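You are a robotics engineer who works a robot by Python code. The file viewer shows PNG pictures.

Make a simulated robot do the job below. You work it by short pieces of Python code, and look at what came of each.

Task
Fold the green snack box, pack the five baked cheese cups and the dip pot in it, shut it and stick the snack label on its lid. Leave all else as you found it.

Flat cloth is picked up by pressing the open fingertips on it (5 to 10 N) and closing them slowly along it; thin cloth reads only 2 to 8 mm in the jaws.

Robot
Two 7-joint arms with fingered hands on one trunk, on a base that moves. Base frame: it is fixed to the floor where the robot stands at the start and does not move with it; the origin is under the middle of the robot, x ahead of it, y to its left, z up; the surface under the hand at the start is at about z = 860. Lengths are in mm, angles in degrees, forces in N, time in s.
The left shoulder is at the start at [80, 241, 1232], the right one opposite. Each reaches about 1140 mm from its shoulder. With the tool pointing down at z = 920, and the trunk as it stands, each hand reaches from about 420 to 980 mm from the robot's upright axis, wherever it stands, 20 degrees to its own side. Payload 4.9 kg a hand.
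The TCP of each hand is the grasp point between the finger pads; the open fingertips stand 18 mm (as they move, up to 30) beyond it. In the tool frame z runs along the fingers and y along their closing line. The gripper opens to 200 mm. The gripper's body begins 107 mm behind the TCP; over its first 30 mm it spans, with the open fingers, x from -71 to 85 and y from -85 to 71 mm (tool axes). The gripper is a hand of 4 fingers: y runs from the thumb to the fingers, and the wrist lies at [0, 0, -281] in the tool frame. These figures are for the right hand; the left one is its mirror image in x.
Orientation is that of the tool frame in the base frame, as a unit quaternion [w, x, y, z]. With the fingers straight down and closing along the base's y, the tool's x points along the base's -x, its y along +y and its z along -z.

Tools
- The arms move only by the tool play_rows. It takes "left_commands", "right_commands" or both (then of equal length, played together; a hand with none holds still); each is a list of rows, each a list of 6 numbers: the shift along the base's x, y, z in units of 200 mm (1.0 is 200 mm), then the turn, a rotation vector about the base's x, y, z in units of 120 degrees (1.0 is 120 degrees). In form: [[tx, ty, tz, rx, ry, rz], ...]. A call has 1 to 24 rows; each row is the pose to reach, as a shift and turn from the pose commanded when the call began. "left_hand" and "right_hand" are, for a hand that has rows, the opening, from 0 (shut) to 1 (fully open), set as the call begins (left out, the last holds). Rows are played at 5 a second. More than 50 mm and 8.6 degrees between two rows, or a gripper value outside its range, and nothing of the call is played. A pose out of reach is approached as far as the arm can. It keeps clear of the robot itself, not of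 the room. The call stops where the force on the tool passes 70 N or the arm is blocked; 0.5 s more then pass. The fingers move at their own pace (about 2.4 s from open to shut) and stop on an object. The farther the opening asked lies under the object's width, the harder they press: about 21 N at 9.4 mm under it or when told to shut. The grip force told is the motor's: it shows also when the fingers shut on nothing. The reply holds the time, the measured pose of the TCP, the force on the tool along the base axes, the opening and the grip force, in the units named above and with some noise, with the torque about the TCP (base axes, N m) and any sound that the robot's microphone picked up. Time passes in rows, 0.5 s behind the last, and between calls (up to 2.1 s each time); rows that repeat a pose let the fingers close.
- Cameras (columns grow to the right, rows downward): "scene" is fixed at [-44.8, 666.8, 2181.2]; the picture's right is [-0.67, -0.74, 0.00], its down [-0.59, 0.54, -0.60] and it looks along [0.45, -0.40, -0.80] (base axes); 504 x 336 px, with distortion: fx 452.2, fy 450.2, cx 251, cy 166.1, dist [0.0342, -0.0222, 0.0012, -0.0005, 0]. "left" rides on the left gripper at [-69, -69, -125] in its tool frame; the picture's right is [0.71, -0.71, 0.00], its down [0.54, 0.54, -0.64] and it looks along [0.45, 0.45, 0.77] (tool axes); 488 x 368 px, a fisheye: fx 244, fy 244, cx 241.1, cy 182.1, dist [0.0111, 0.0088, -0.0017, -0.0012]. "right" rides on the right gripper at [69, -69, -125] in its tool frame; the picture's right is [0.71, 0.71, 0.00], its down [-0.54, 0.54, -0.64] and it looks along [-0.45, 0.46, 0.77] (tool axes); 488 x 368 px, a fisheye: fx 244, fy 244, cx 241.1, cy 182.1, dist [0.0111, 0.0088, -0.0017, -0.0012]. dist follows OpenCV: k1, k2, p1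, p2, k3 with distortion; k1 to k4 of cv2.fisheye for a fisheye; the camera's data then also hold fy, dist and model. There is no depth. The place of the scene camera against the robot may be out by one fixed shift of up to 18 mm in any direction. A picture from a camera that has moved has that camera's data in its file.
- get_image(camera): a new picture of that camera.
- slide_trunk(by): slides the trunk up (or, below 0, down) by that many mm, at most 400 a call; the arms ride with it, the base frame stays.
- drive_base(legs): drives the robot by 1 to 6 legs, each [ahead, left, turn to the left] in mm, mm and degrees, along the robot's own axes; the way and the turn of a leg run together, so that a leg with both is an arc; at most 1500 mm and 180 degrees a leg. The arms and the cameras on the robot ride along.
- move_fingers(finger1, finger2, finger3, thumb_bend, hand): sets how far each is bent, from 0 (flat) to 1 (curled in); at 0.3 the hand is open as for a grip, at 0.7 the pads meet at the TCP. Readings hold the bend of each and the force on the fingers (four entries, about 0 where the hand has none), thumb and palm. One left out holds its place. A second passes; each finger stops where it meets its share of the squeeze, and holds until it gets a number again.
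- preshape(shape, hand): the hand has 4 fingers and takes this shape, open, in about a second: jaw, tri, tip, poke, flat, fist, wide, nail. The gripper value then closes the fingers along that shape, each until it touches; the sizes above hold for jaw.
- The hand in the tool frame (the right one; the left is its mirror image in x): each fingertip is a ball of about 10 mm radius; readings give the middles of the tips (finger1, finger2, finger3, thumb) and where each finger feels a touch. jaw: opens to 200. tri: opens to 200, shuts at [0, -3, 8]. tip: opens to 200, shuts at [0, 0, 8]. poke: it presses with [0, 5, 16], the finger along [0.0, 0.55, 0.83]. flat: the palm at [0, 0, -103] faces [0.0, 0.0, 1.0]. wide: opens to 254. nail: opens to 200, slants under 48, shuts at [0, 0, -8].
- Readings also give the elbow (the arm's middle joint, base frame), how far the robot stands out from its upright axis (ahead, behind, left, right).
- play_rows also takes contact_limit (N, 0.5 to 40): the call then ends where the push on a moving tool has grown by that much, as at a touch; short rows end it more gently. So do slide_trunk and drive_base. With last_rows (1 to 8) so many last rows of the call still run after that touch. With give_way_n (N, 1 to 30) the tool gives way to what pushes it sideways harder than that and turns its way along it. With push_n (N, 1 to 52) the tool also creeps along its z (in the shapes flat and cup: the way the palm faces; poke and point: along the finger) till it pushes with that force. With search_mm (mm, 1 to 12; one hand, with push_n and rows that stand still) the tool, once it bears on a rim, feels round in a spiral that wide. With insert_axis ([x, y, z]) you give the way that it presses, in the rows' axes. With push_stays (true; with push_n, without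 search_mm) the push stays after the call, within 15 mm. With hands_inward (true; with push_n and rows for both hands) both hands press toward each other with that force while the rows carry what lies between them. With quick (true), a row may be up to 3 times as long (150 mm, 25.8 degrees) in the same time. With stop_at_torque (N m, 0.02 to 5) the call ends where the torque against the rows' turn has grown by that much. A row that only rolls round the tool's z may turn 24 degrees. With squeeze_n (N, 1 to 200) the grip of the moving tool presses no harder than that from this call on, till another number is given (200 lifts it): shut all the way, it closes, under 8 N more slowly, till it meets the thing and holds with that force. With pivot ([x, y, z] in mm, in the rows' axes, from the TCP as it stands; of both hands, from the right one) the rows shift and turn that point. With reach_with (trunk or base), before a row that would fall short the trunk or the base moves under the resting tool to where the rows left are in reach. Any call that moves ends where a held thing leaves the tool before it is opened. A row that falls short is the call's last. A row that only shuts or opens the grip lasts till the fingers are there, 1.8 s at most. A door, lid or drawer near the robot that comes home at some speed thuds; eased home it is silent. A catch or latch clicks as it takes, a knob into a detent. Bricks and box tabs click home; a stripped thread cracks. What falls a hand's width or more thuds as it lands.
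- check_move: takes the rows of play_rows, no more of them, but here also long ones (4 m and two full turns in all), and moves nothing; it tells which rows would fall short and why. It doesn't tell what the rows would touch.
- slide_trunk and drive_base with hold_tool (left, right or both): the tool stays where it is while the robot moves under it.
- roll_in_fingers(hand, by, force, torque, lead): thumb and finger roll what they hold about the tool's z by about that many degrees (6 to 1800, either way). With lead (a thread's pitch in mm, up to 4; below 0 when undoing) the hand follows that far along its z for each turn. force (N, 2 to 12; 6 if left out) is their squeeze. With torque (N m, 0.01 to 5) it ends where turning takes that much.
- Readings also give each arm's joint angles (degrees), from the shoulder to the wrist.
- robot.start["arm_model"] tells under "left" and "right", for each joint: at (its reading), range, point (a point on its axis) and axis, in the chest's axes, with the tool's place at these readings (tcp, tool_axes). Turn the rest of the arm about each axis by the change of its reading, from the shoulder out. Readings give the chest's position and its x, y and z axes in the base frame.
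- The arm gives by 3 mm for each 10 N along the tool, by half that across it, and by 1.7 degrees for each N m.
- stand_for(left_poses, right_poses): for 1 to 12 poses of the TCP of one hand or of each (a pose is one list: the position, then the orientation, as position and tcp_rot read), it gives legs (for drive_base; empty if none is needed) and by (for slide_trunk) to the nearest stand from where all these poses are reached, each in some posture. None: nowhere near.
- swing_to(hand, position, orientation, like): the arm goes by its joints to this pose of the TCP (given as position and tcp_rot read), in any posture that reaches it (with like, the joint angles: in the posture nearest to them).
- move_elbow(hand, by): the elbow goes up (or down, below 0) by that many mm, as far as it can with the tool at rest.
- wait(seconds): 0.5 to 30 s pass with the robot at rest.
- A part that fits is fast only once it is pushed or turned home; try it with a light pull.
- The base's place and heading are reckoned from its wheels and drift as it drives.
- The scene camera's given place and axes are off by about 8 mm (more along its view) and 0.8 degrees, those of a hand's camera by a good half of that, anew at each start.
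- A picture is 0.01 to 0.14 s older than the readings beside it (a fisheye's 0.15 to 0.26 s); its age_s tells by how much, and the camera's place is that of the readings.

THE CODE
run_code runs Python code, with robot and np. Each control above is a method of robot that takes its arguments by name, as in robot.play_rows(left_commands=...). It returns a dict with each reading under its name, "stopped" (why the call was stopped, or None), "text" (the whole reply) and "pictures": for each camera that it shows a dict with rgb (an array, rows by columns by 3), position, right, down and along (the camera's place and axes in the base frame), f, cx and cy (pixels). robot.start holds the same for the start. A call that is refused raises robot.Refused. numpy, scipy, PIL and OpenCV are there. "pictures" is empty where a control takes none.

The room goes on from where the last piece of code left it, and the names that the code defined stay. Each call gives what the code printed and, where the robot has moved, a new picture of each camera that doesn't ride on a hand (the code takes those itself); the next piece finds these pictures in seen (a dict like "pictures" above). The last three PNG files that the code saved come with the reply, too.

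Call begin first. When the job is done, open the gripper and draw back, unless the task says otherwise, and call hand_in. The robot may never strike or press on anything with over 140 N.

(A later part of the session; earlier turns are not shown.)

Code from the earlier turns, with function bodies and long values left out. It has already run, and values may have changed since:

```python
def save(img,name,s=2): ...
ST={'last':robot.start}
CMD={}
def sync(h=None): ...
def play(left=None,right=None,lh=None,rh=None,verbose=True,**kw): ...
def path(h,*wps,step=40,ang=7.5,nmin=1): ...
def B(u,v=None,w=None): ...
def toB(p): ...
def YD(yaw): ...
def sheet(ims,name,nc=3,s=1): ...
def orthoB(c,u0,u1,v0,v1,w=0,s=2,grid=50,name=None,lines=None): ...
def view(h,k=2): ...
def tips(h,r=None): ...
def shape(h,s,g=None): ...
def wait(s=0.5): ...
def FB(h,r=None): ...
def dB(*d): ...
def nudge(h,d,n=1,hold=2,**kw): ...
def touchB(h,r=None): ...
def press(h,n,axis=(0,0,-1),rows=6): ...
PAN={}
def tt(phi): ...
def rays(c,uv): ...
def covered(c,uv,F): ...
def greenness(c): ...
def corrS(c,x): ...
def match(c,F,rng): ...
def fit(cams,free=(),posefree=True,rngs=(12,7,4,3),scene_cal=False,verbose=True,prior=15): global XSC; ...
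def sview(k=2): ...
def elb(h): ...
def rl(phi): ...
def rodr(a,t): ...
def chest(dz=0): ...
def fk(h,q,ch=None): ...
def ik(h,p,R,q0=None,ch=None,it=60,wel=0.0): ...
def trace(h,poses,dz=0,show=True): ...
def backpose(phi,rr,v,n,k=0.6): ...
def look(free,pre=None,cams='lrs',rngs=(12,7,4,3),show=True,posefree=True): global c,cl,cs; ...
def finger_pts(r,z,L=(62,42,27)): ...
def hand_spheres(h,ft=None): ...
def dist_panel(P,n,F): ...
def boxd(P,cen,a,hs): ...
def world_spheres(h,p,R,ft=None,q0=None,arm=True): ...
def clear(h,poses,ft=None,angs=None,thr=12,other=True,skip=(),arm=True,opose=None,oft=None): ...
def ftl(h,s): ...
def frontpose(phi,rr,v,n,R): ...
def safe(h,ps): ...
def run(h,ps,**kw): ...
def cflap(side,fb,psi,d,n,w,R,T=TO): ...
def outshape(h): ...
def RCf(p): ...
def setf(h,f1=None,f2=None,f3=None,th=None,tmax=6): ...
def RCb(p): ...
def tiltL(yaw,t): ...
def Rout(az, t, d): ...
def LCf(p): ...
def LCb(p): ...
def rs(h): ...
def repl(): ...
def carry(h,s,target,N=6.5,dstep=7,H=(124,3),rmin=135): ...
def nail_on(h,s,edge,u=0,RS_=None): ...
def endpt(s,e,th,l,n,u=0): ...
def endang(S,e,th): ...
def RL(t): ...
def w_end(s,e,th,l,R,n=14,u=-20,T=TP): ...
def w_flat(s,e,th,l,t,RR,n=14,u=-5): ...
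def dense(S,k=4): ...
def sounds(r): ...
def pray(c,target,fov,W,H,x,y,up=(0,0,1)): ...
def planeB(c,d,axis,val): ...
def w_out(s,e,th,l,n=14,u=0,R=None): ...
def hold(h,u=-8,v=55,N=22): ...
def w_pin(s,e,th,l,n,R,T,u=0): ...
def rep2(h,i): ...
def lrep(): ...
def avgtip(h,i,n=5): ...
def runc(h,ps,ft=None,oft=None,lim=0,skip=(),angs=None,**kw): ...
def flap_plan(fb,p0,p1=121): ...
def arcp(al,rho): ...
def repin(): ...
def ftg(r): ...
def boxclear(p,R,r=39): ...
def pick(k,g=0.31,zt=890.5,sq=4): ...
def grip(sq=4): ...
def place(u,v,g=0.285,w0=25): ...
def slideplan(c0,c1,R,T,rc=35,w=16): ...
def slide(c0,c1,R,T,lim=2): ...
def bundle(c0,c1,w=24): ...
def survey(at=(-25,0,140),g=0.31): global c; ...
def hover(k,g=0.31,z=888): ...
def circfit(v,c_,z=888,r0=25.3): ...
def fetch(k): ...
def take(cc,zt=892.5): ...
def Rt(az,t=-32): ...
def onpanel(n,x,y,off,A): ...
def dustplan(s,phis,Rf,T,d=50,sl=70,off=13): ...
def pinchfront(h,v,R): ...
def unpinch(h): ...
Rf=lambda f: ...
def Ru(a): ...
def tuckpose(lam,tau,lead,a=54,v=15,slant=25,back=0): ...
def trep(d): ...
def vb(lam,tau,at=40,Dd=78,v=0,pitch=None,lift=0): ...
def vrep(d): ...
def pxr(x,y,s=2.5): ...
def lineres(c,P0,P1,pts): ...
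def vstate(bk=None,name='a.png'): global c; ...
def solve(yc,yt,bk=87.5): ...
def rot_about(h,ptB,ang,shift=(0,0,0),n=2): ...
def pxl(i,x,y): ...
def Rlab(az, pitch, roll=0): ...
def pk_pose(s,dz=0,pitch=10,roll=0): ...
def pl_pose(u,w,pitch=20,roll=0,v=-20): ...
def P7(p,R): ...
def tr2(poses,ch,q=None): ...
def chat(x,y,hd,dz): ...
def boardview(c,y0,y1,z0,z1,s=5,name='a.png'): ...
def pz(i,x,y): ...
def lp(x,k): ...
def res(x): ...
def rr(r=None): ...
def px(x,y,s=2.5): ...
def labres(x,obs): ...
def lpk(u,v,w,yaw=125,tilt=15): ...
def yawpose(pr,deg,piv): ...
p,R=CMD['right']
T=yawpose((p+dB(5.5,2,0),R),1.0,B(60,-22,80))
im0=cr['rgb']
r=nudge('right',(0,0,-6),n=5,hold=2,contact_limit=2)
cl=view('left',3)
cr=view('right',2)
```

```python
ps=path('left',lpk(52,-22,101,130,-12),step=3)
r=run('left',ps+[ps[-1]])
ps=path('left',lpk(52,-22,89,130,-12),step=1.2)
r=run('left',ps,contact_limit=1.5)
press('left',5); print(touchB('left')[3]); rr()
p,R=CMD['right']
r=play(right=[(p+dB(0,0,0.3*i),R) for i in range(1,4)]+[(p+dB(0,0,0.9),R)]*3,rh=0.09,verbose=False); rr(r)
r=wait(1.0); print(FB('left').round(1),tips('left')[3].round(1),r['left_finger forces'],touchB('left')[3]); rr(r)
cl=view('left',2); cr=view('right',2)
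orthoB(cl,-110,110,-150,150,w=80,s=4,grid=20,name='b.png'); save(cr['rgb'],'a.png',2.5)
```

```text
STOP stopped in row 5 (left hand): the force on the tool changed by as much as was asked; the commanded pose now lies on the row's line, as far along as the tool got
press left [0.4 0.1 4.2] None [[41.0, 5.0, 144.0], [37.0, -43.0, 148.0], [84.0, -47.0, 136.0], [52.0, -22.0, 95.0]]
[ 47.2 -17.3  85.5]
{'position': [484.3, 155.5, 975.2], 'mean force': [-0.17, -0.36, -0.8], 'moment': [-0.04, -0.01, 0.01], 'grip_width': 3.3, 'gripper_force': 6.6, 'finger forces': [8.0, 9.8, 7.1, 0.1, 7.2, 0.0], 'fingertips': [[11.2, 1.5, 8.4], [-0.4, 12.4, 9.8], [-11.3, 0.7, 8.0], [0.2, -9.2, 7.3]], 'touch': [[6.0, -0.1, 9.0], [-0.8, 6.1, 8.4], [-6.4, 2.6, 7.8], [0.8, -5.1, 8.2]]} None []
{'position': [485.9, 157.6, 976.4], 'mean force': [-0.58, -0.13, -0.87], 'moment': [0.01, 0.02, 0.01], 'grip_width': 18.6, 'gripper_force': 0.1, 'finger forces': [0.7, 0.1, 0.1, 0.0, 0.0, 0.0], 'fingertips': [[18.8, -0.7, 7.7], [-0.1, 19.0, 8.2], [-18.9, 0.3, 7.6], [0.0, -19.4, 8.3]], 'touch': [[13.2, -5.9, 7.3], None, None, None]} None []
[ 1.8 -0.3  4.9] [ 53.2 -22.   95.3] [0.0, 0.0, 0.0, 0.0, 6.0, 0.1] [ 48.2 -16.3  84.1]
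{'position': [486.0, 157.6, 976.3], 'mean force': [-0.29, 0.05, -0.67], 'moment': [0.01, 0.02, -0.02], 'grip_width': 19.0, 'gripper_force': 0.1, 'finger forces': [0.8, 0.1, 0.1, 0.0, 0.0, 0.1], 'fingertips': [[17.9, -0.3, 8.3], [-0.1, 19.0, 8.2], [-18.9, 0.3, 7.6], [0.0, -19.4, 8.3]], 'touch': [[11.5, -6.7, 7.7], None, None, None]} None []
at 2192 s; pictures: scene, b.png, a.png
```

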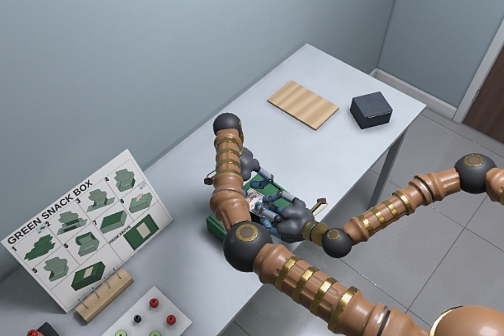

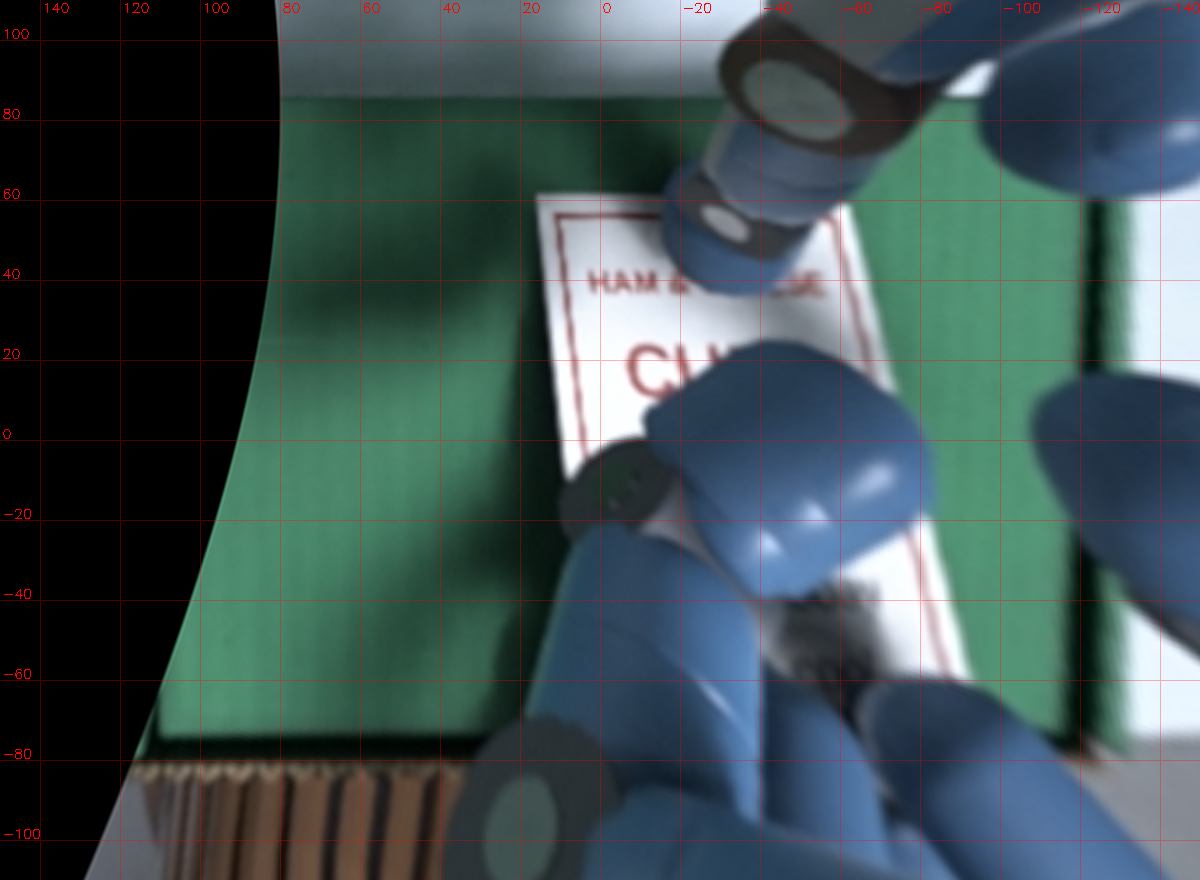

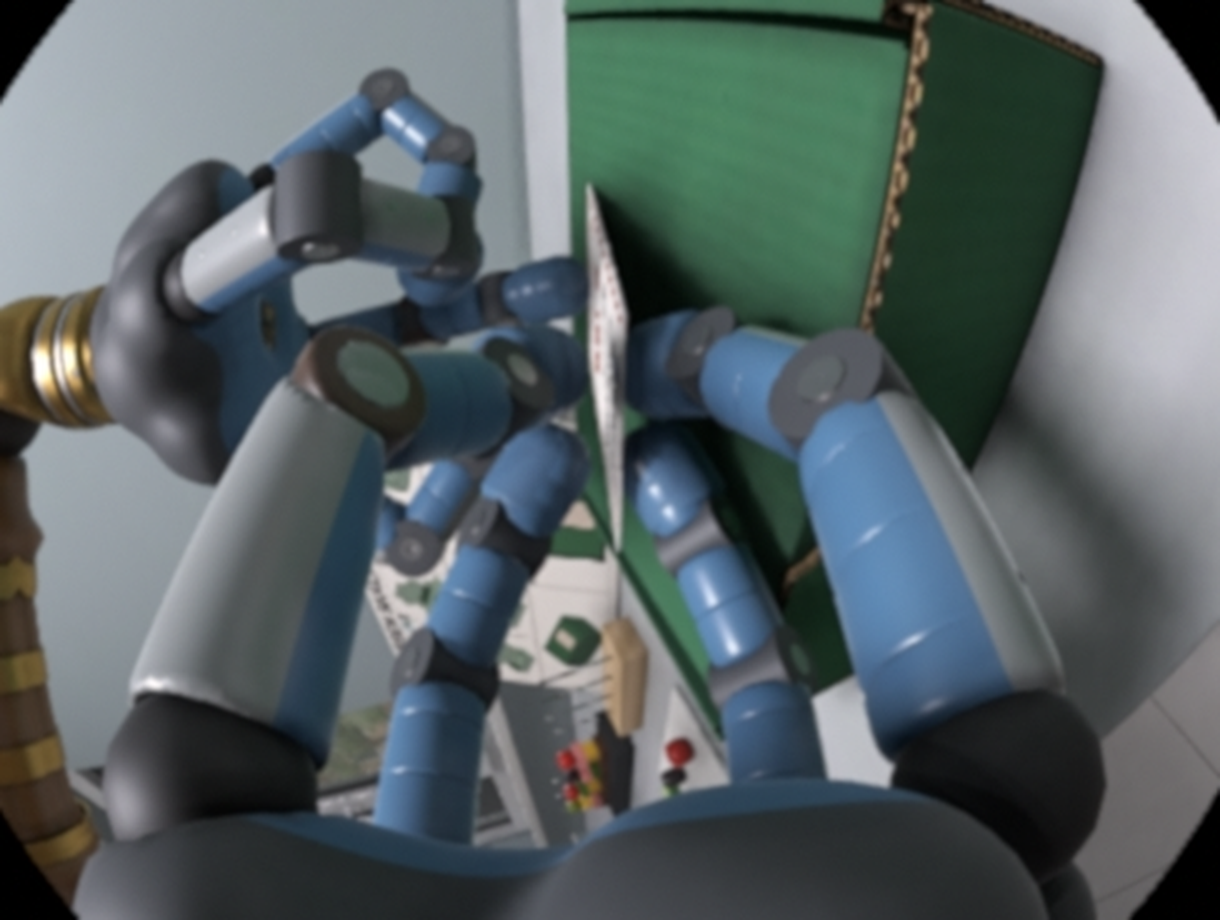

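```python
ims=[];ims2=[]
for d in [(-9,0,0),(-9,0,0),(-8,0,0)]:
    r=nudge('right',d,n=6,hold=2); print(tips('right')[:2].round(0).tolist(),FB('right').round(1),r['right_finger forces'],'L',r['left_finger forces'][4],r['stopped'],sounds(r))
    cr=view('right',2); cl=view('left',2); ims.append(cr['rgb'][40:300,130:400]); ims2.append(orthoB(cl,-90,100,-130,40,w=80,s=3.4,grid=20))
sheet(ims,'a.png',3,2.2); sheet(ims2,'b.png',3)
```

```text
[[-44.0, -34.0, 100.0], [-44.0, -6.0, 100.0]] [ 0.3  0.1 -0.7] [0.5, 0.3, 0.0, 0.0, 0.0, 0.0] L 4.8 None []
[[-53.0, -33.0, 102.0], [-52.0, -6.0, 102.0]] [-0.3  0.2 -0.6] [0.6, 0.2, 0.1, 0.0, 0.0, 0.0] L 5.2 None []
[[-63.0, -31.0, 102.0], [-62.0, -5.0, 100.0]] [ 0.2  0.3 -0.3] [0.0, 0.0, 0.0, 0.1, 0.1, 0.0] L 3.2 None []
at 2201 s; pictures: scene, a.png, b.png
```

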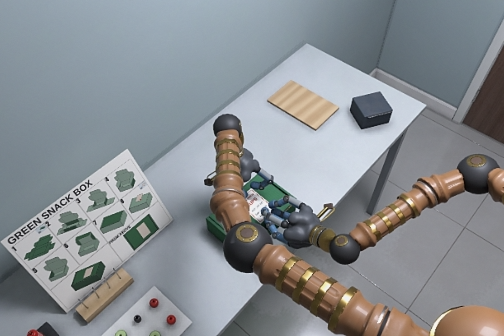

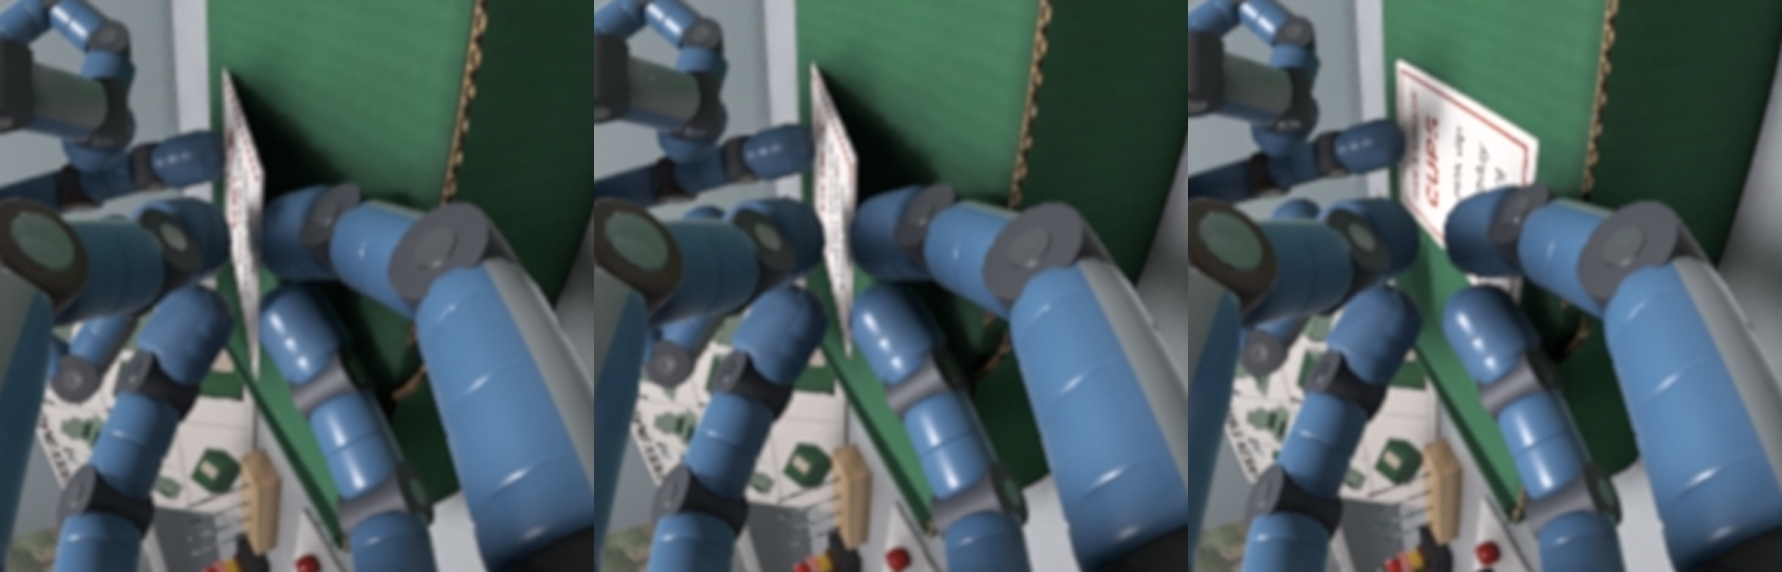

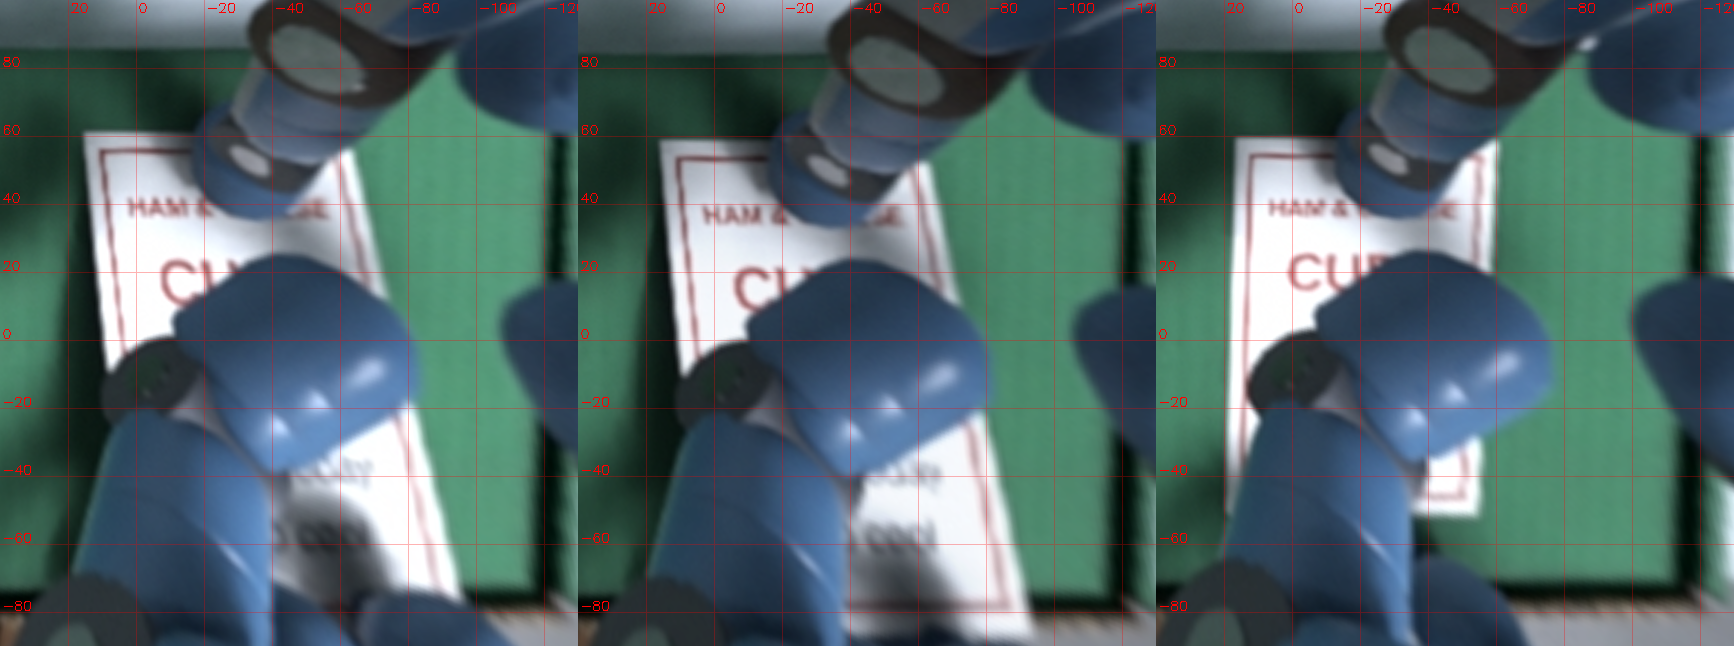

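```python
r=nudge('right',(-15,0,8),n=3,hold=0); r=nudge('right',(-70,-30,45),n=6,hold=1); rr(r)
sync('left')
r=nudge('left',(0,0,12),n=4,hold=1)
print(r['left_finger forces'],sounds(r))
ps=path('left',lpk(52,-10,140,130,-12),(B(10,50,215),YD(120)),step=15,ang=4)
r=runc('left',ps+[ps[-1]],lim=5)
shape('left','jaw',0.8); wait(1.5)
cl=view('left',3); cr=view('right',2)
orthoB(cl,-110,110,-150,150,w=80,s=4,grid=20,name='b.png'); sheet([cr['rgb'],cl['rgb']],'a.png',2,1.8)
```

```text
{'position': [376.9, 117.7, 1030.4], 'mean force': None, 'moment': [-0.01, 0.0, -0.01], 'grip_width': 18.9, 'gripper_force': 0.0, 'finger forces': [0.1, 0.0, 0.1, 0.0, 0.0, 0.1], 'fingertips': [[18.6, 0.5, 8.1], [-0.1, 19.0, 8.2], [-18.9, 0.3, 7.6], [0.0, -19.4, 8.3]], 'touch': None} None []
[0.1, 0.0, 0.0, 0.0, 0.1, 0.1] []
left n 11 joint margin (23, 1) |
at 2213 s; pictures: scene, b.png, a.png
```

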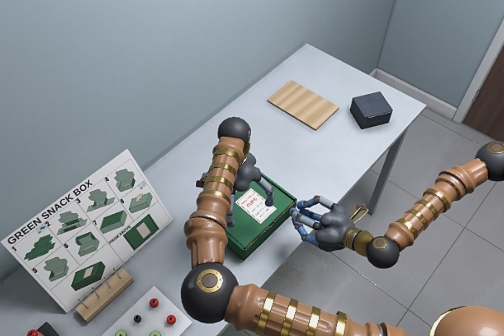

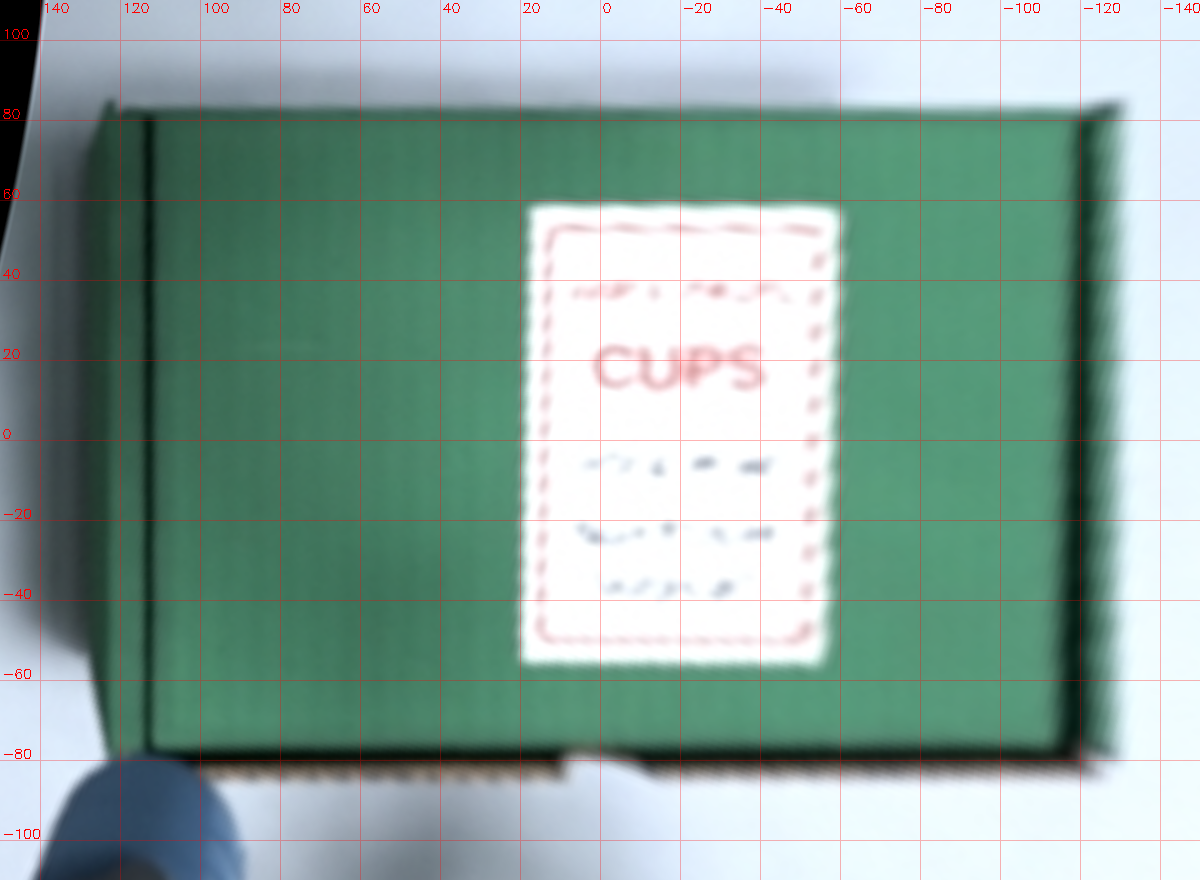

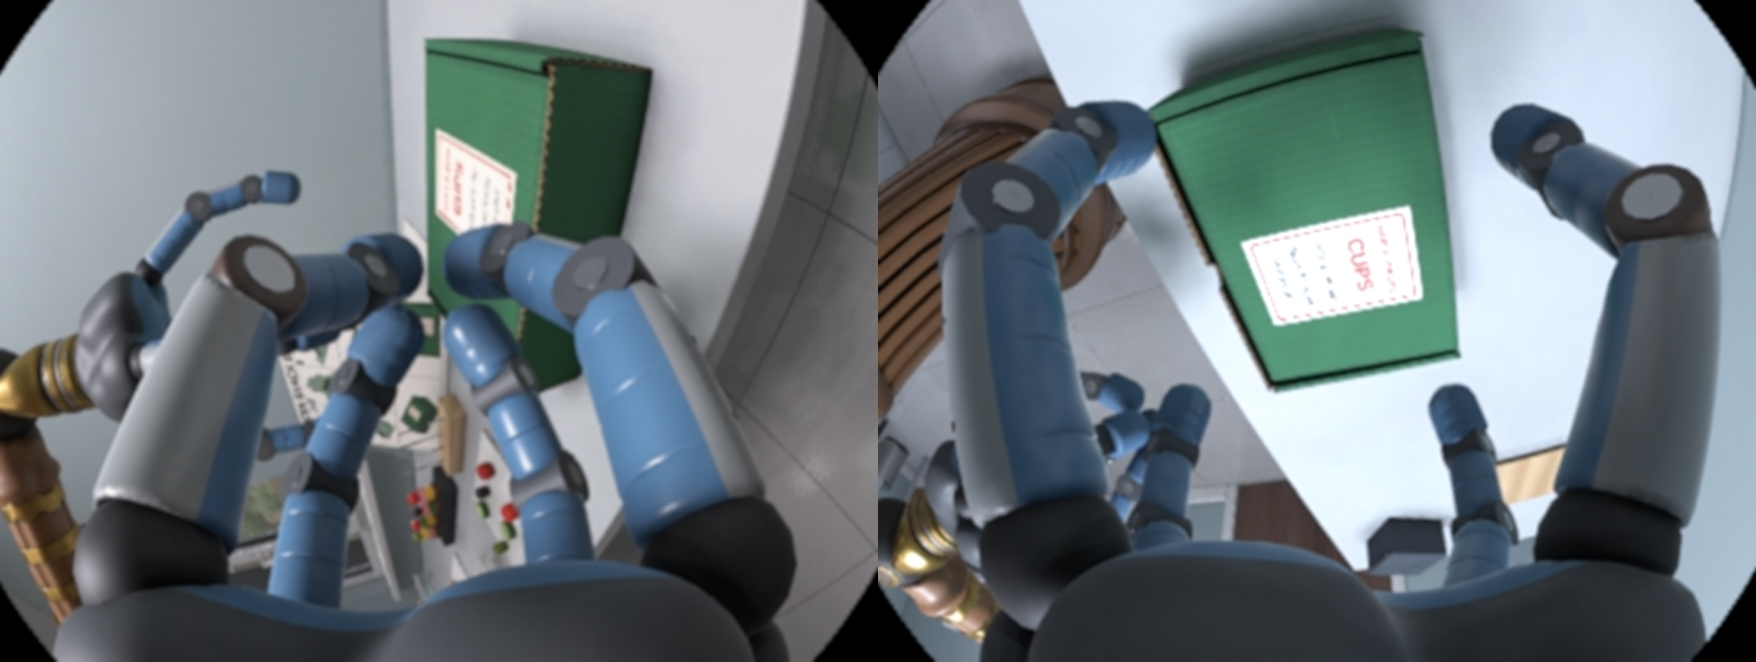

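```python
shape('left','poke'); wait(1.0); rs('left')
def dab(u,v,F=10,hold=6,yaw=125,tilt=-5):
    ps=path('left',lpk(u,v,104,yaw,tilt),step=12,ang=4); r=run('left',ps+[ps[-1]])
    ps=path('left',lpk(u,v,86,yaw,tilt),step=1.5)
    r=play(left=ps,contact_limit=2,verbose=False); s1=sounds(r); w1=tips('left')[3]
    r=play(left=[CMD['left']]*hold,push_n=F,insert_axis=[0,0,-1],verbose=False); s2=sounds(r)
    print((u,v),'touch w',w1[2].round(1),'-> tip',tips('left')[3].round(1),'F',FB('left').round(1),'thumb',r['left_finger forces'][4],r['stopped'],[s for s in s1+s2 if not s.startswith('stopped')])
    p,R=CMD['left']; t=toB(p+R.apply([0,0,8.5]))
    r=play(left=path('left',(p+[0,0,104-t[2]],R),step=4),verbose=False); 
    if sounds(r): print(sounds(r))
ps=path('left',lpk(2,-20,125,125,-5),step=15,ang=4); r=runc('left',ps+[ps[-1]],lim=10)
dab(2,-20,10,10)
cl=view('left',2); cr=view('right',2)
orthoB(cl,-110,110,-150,150,w=80,s=4,grid=20,name='b.png'); sheet([cr['rgb'],cl['rgb']],'a.png',2,1.8)
```

```text
left n 8 joint margin (28, 0) | 
(2, -20) touch w 91.0 -> tip [  0.8 -20.5  90.6] F [0.8 1.5 8.9] thumb 10.8 None []
at 2226 s; pictures: scene, b.png, a.png
```

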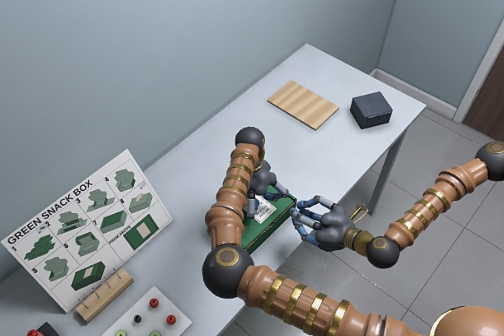

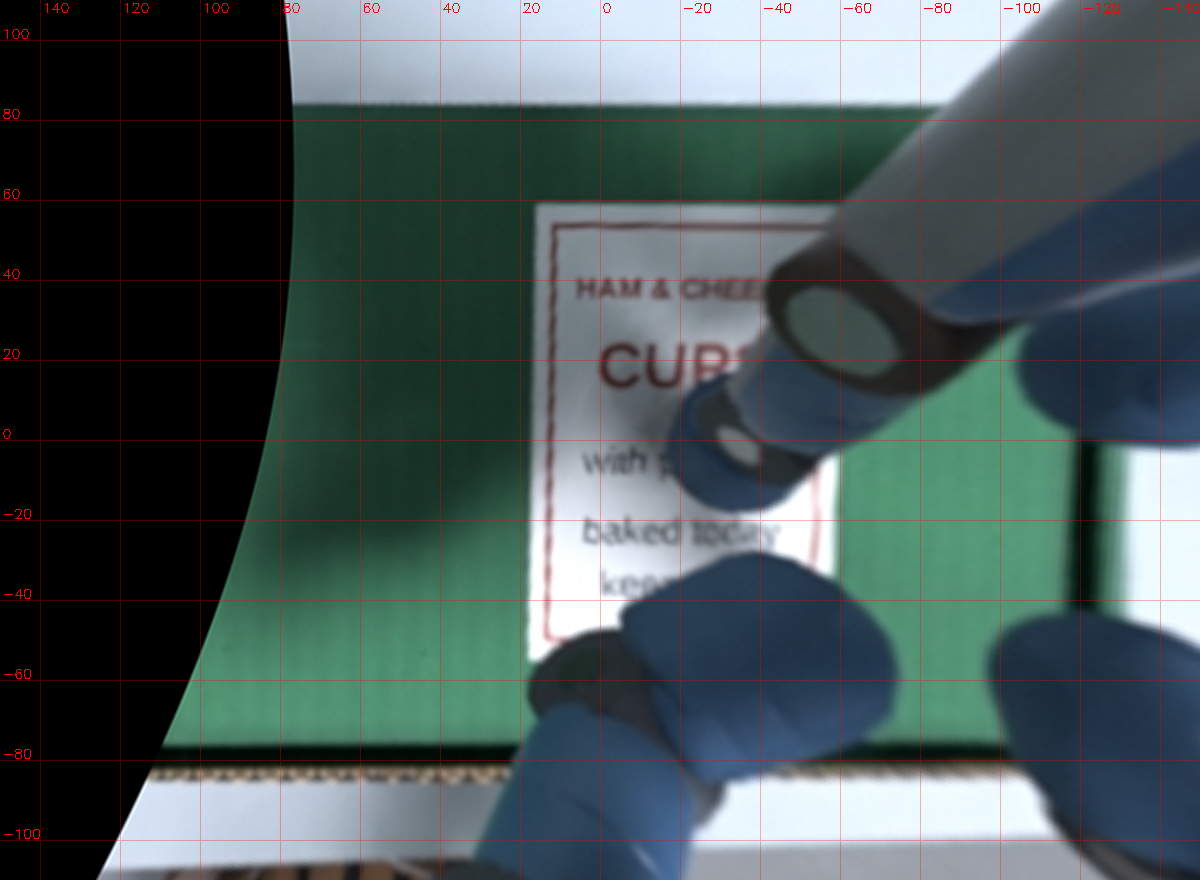

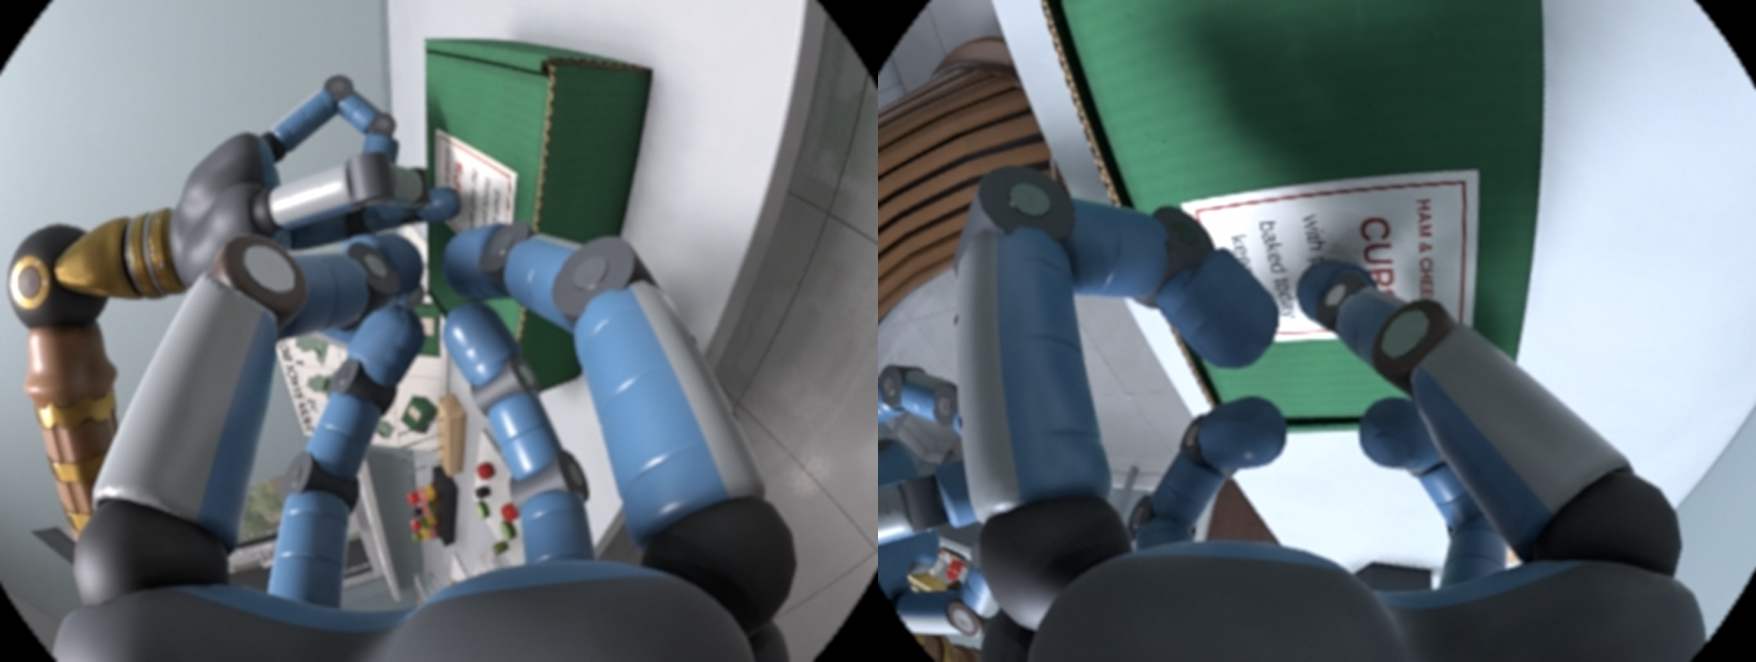

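```python
r=nudge('right',(-40,-60,25),n=5,hold=1)
pts=[(20,-22),(51,-22),(51,6),(20,6),(-14,6),(-44,6),(-44,-22),(-14,-22),(-14,-52),(-44,-52),(20,-52),(51,-52)]
clear('left',[lpk(u,v,92,125,-5) for u,v in pts],ft=ST['last']['left_fingertips'],oft=ST['last']['right_fingertips'],thr=25,skip=list(PAN))
for u,v in pts[:6]: dab(u,v,10,6)
cl=view('left',2); cr=view('right',2)
orthoB(cl,-110,110,-150,150,w=80,s=4,grid=20,name='b.png'); sheet([cr['rgb'],cl['rgb']],'a.png',2,1.8)
```

```text
left n 12 joint margin (31, 0) | 
(20, -22) touch w 91.2 -> tip [ 20.8 -23.4  90.9] F [1.4 1.3 8.2] thumb 9.7 None []
(51, -22) touch w 91.3 -> tip [ 47.4 -22.5  91.6] F [1.5 1.5 8.2] thumb 10.4 None []
(51, 6) touch w 92.4 -> tip [48.3  5.  91.9] F [1.8 1.5 8.5] thumb 10.4 None []
(20, 6) touch w 90.7 -> tip [16.6  3.8 90.6] F [-0.1  1.   6.4] thumb 10.4 None []
(-14, 6) touch w 89.4 -> tip [-14.6   4.8  91. ] F [0.8 1.  8. ] thumb 10.9 None []
(-44, 6) touch w 87.8 -> tip [-44.    5.7  89.5] F [1.  1.4 8. ] thumb 9.8 None []
at 2266 s; pictures: scene, b.png, a.png
```

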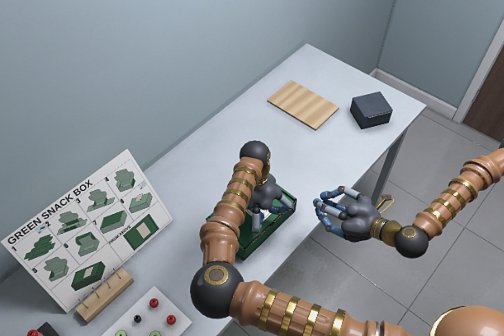

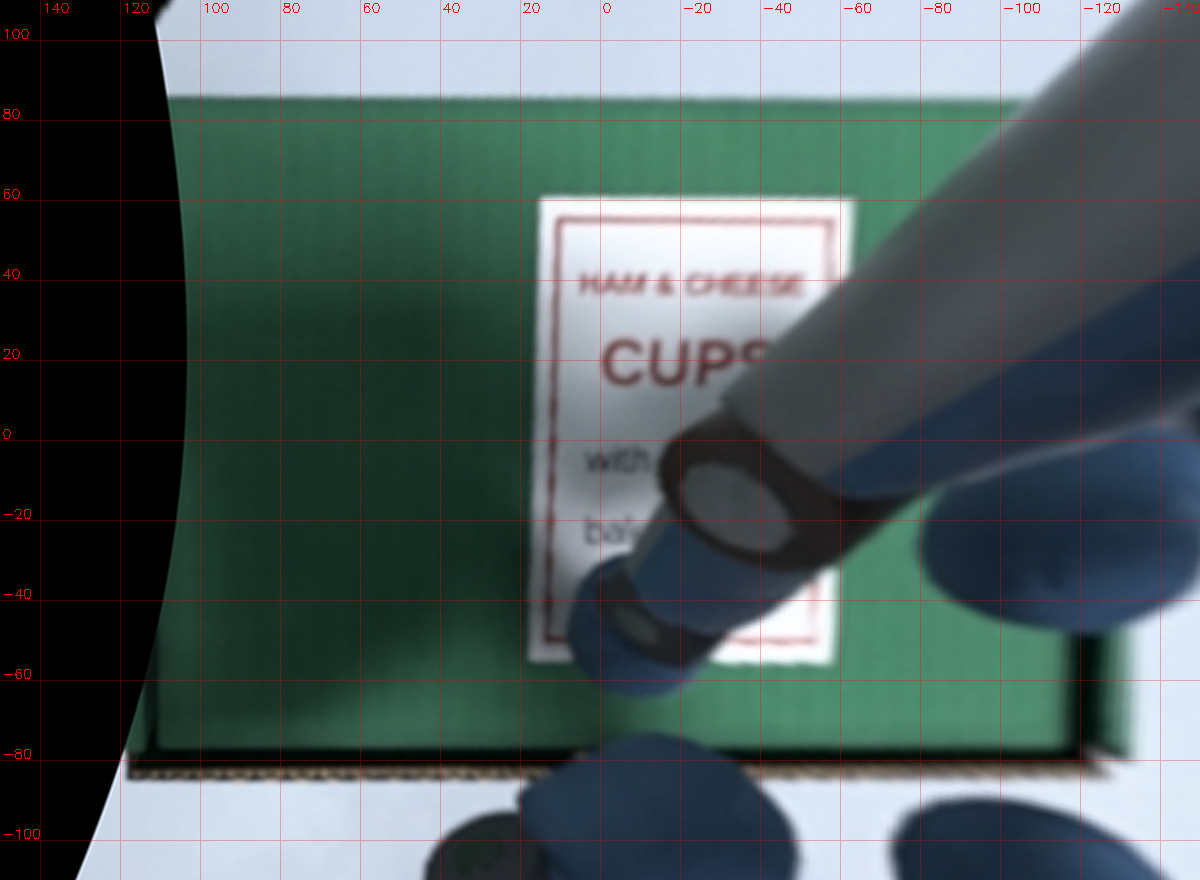

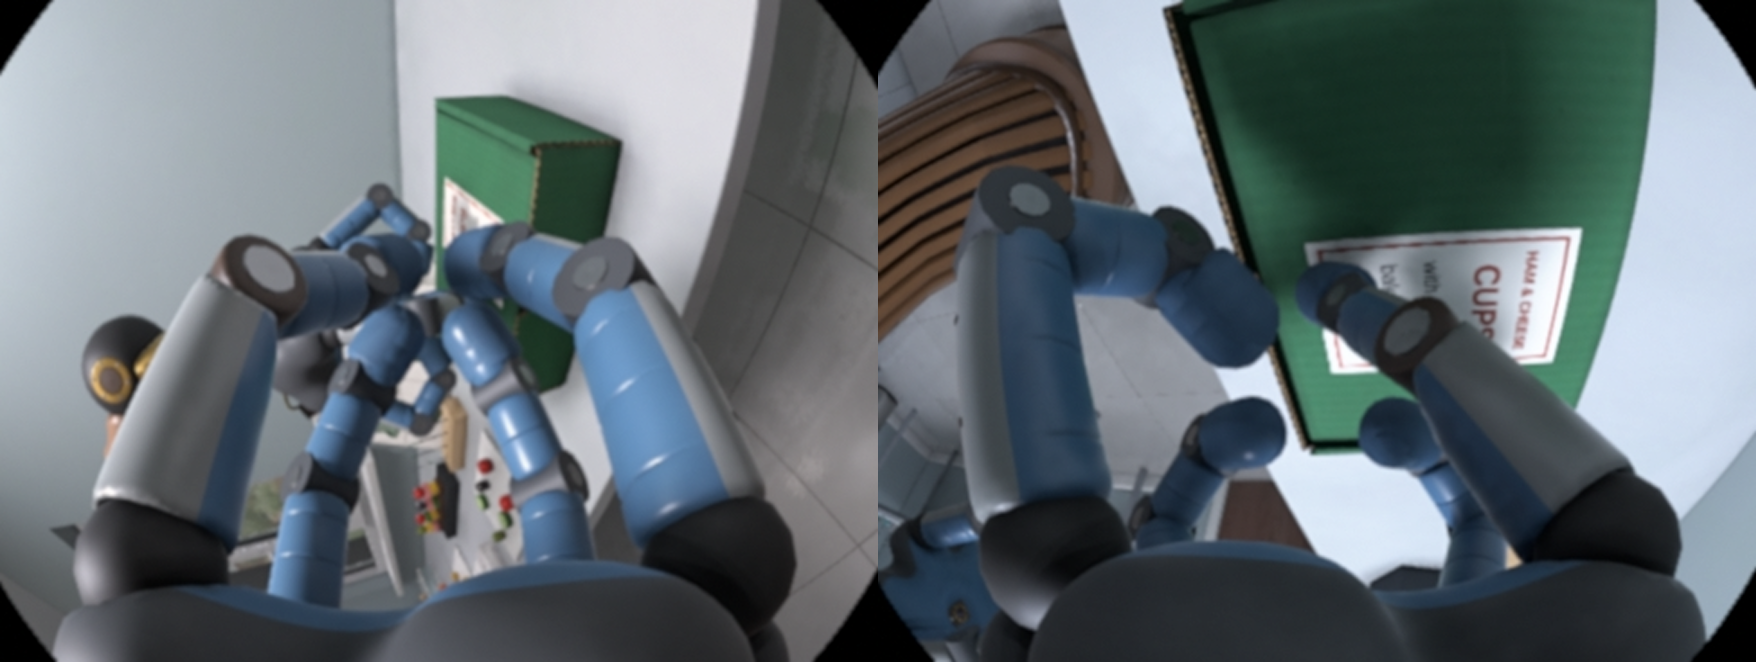

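```python
for u,v in pts[6:]: dab(u,v,10,6)
dab(2,-22,14,10)
ps=path('left',lpk(2,-20,140,125,-5),(B(10,50,215),YD(120)),step=15,ang=4)
r=runc('left',ps+[ps[-1]],lim=5)
shape('left','jaw',0.8); wait(1.5)
cl=view('left',3); cr=view('right',2)
orthoB(cl,-110,110,-150,150,w=80,s=4,grid=20,name='b.png'); sheet([cr['rgb'],cl['rgb']],'a.png',2,1.8)
```

```text
!! off by 6.6 left
(-44, -22) touch w 90.3 -> tip [-46.7 -22.9  89.4] F [1.3 1.  7.9] thumb 10.1 None []
(-14, -22) touch w 90.4 -> tip [-14.5 -22.7  89.6] F [1.4 2.  7.4] thumb 11.0 None []
(-14, -52) touch w 89.2 -> tip [-17.2 -52.9  90.2] F [1.9 1.8 8.2] thumb 10.2 None []
!! off by 6.7 left
(-44, -52) touch w 88.5 -> tip [-49.3 -56.2  89.5] F [1.1 1.  7. ] thumb 10.8 None []
(20, -52) touch w 91.4 -> tip [ 20.1 -52.6  90.5] F [1.3 1.  7.8] thumb 11.1 None []
!! off by 6.1 left
(51, -52) touch w 92.4 -> tip [ 50.1 -52.5  92.2] F [1.4 1.4 8.8] thumb 10.9 None []
(2, -22) touch w 90.7 -> tip [ -1.1 -23.2  91.8] F [ 1.7  2.8 12.6] thumb 15.0 None []
!! off by 8.2 left
left n 11 joint margin (28, 9) | 
!! off by 6.9 left
!! off by 6.8 left
at 2319 s; pictures: scene, b.png, a.png
```

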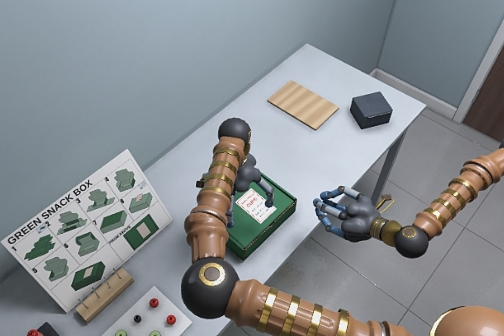

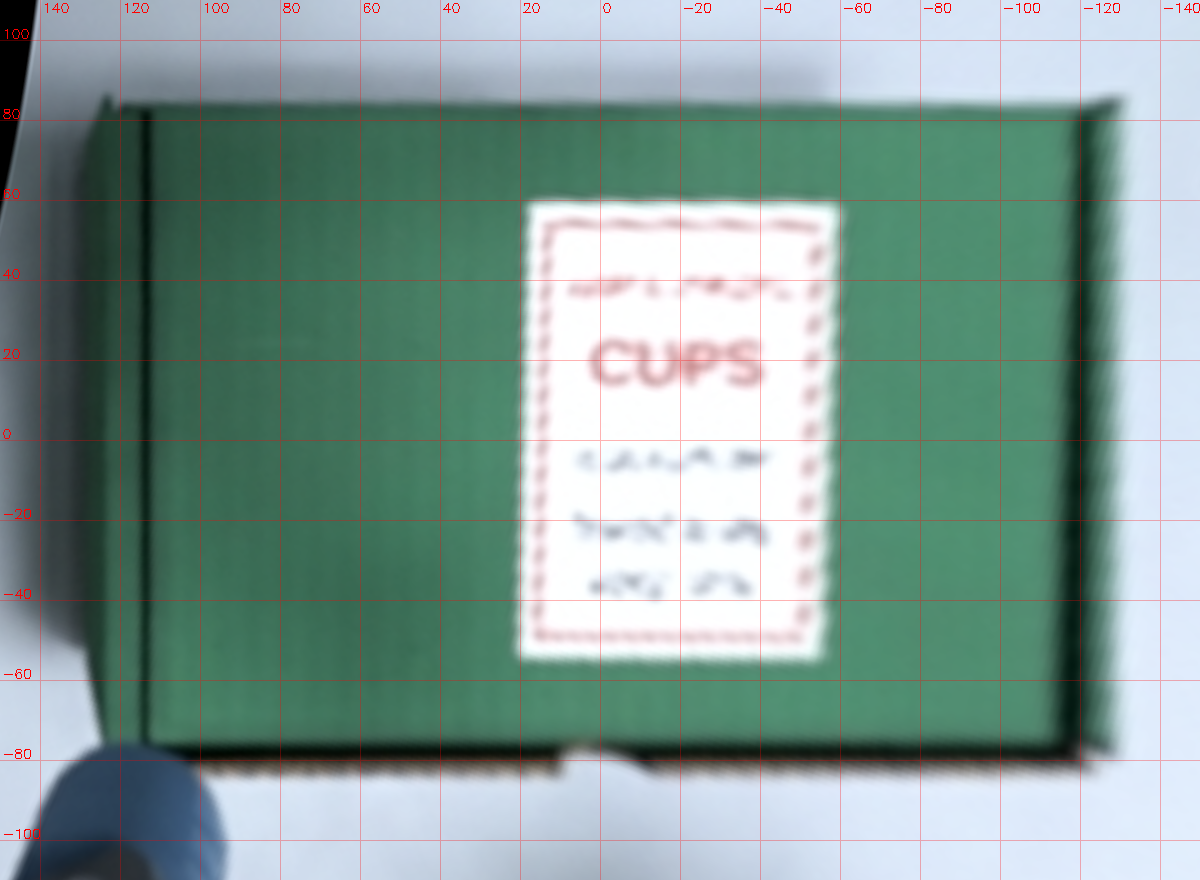

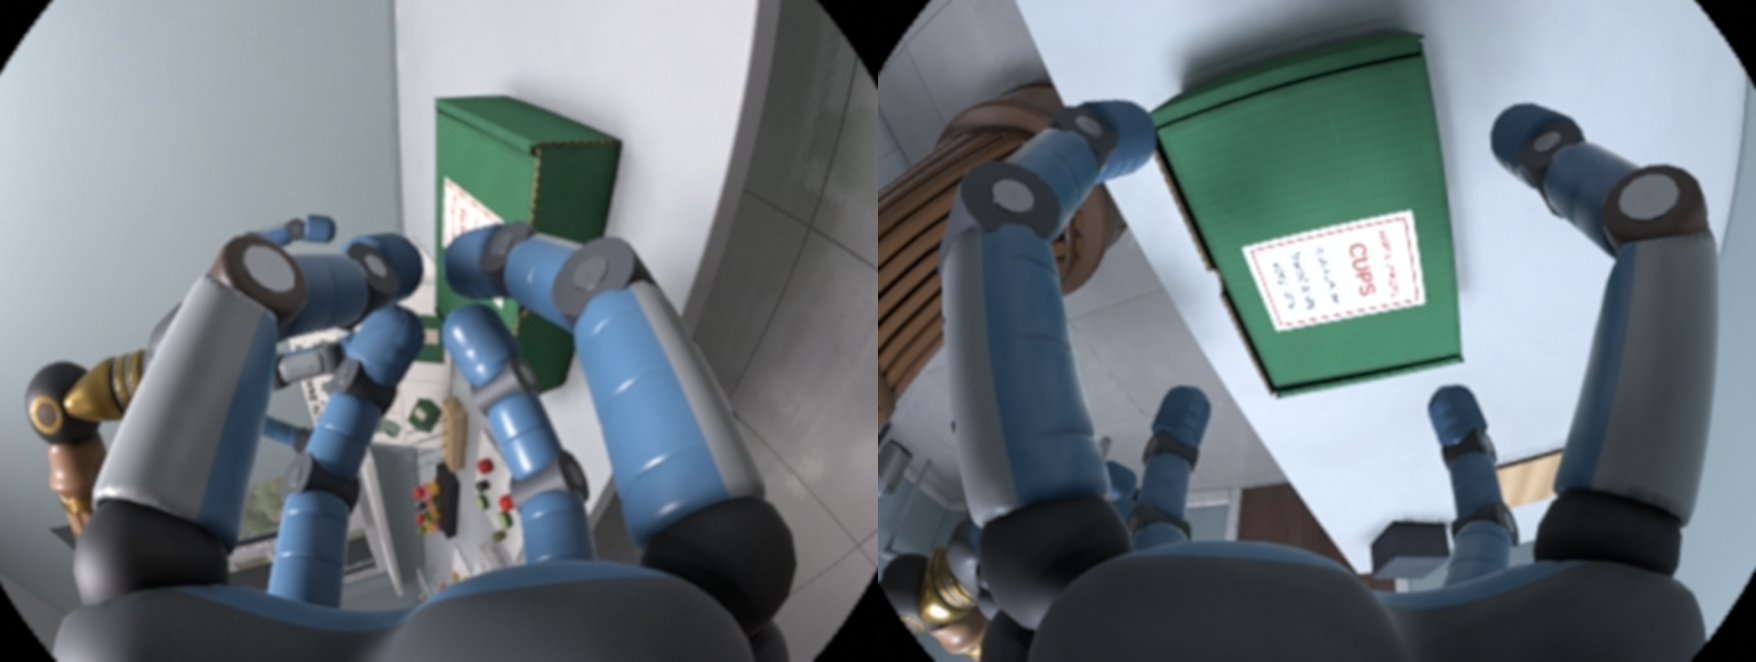

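```python
rs('left'); rs('right')
ps=path('left',(B(-20,120,280),YD(120)),(B(-200,330,330),YD(100)),step=25,ang=4)
r=runc('left',ps+[ps[-1]],lim=15)
p,R=CMD['right']
ps=path('right',(p+dB(-40,-160,90),R),step=20)
r=runc('right',ps+[ps[-1]]*4,lim=15,rh=0.8,squeeze_n=200)
r=wait(10); print(sounds(r)); print(r['left_position'],r['right_position'],r['left_grip_width'],r['right_grip_width'])
cs=sview()
s0=robot.start['pictures']['scene']['rgb']
save(s0,'a.png',3); save(cs['rgb'],'b.png',3)
cl=view('left',2); cr=view('right',2); sheet([cr['rgb'],cl['rgb']],'c.png',2,1.8)
```

```text
left n 18 joint margin (5, 16) | 
right n 14 joint margin (11, 8) | 
[]
[293.7, 488.3, 1190.1] [318.9, -107.6, 1146.8] 159.1 159.0
at 2339 s; pictures: scene, a.png, b.png, c.png
```

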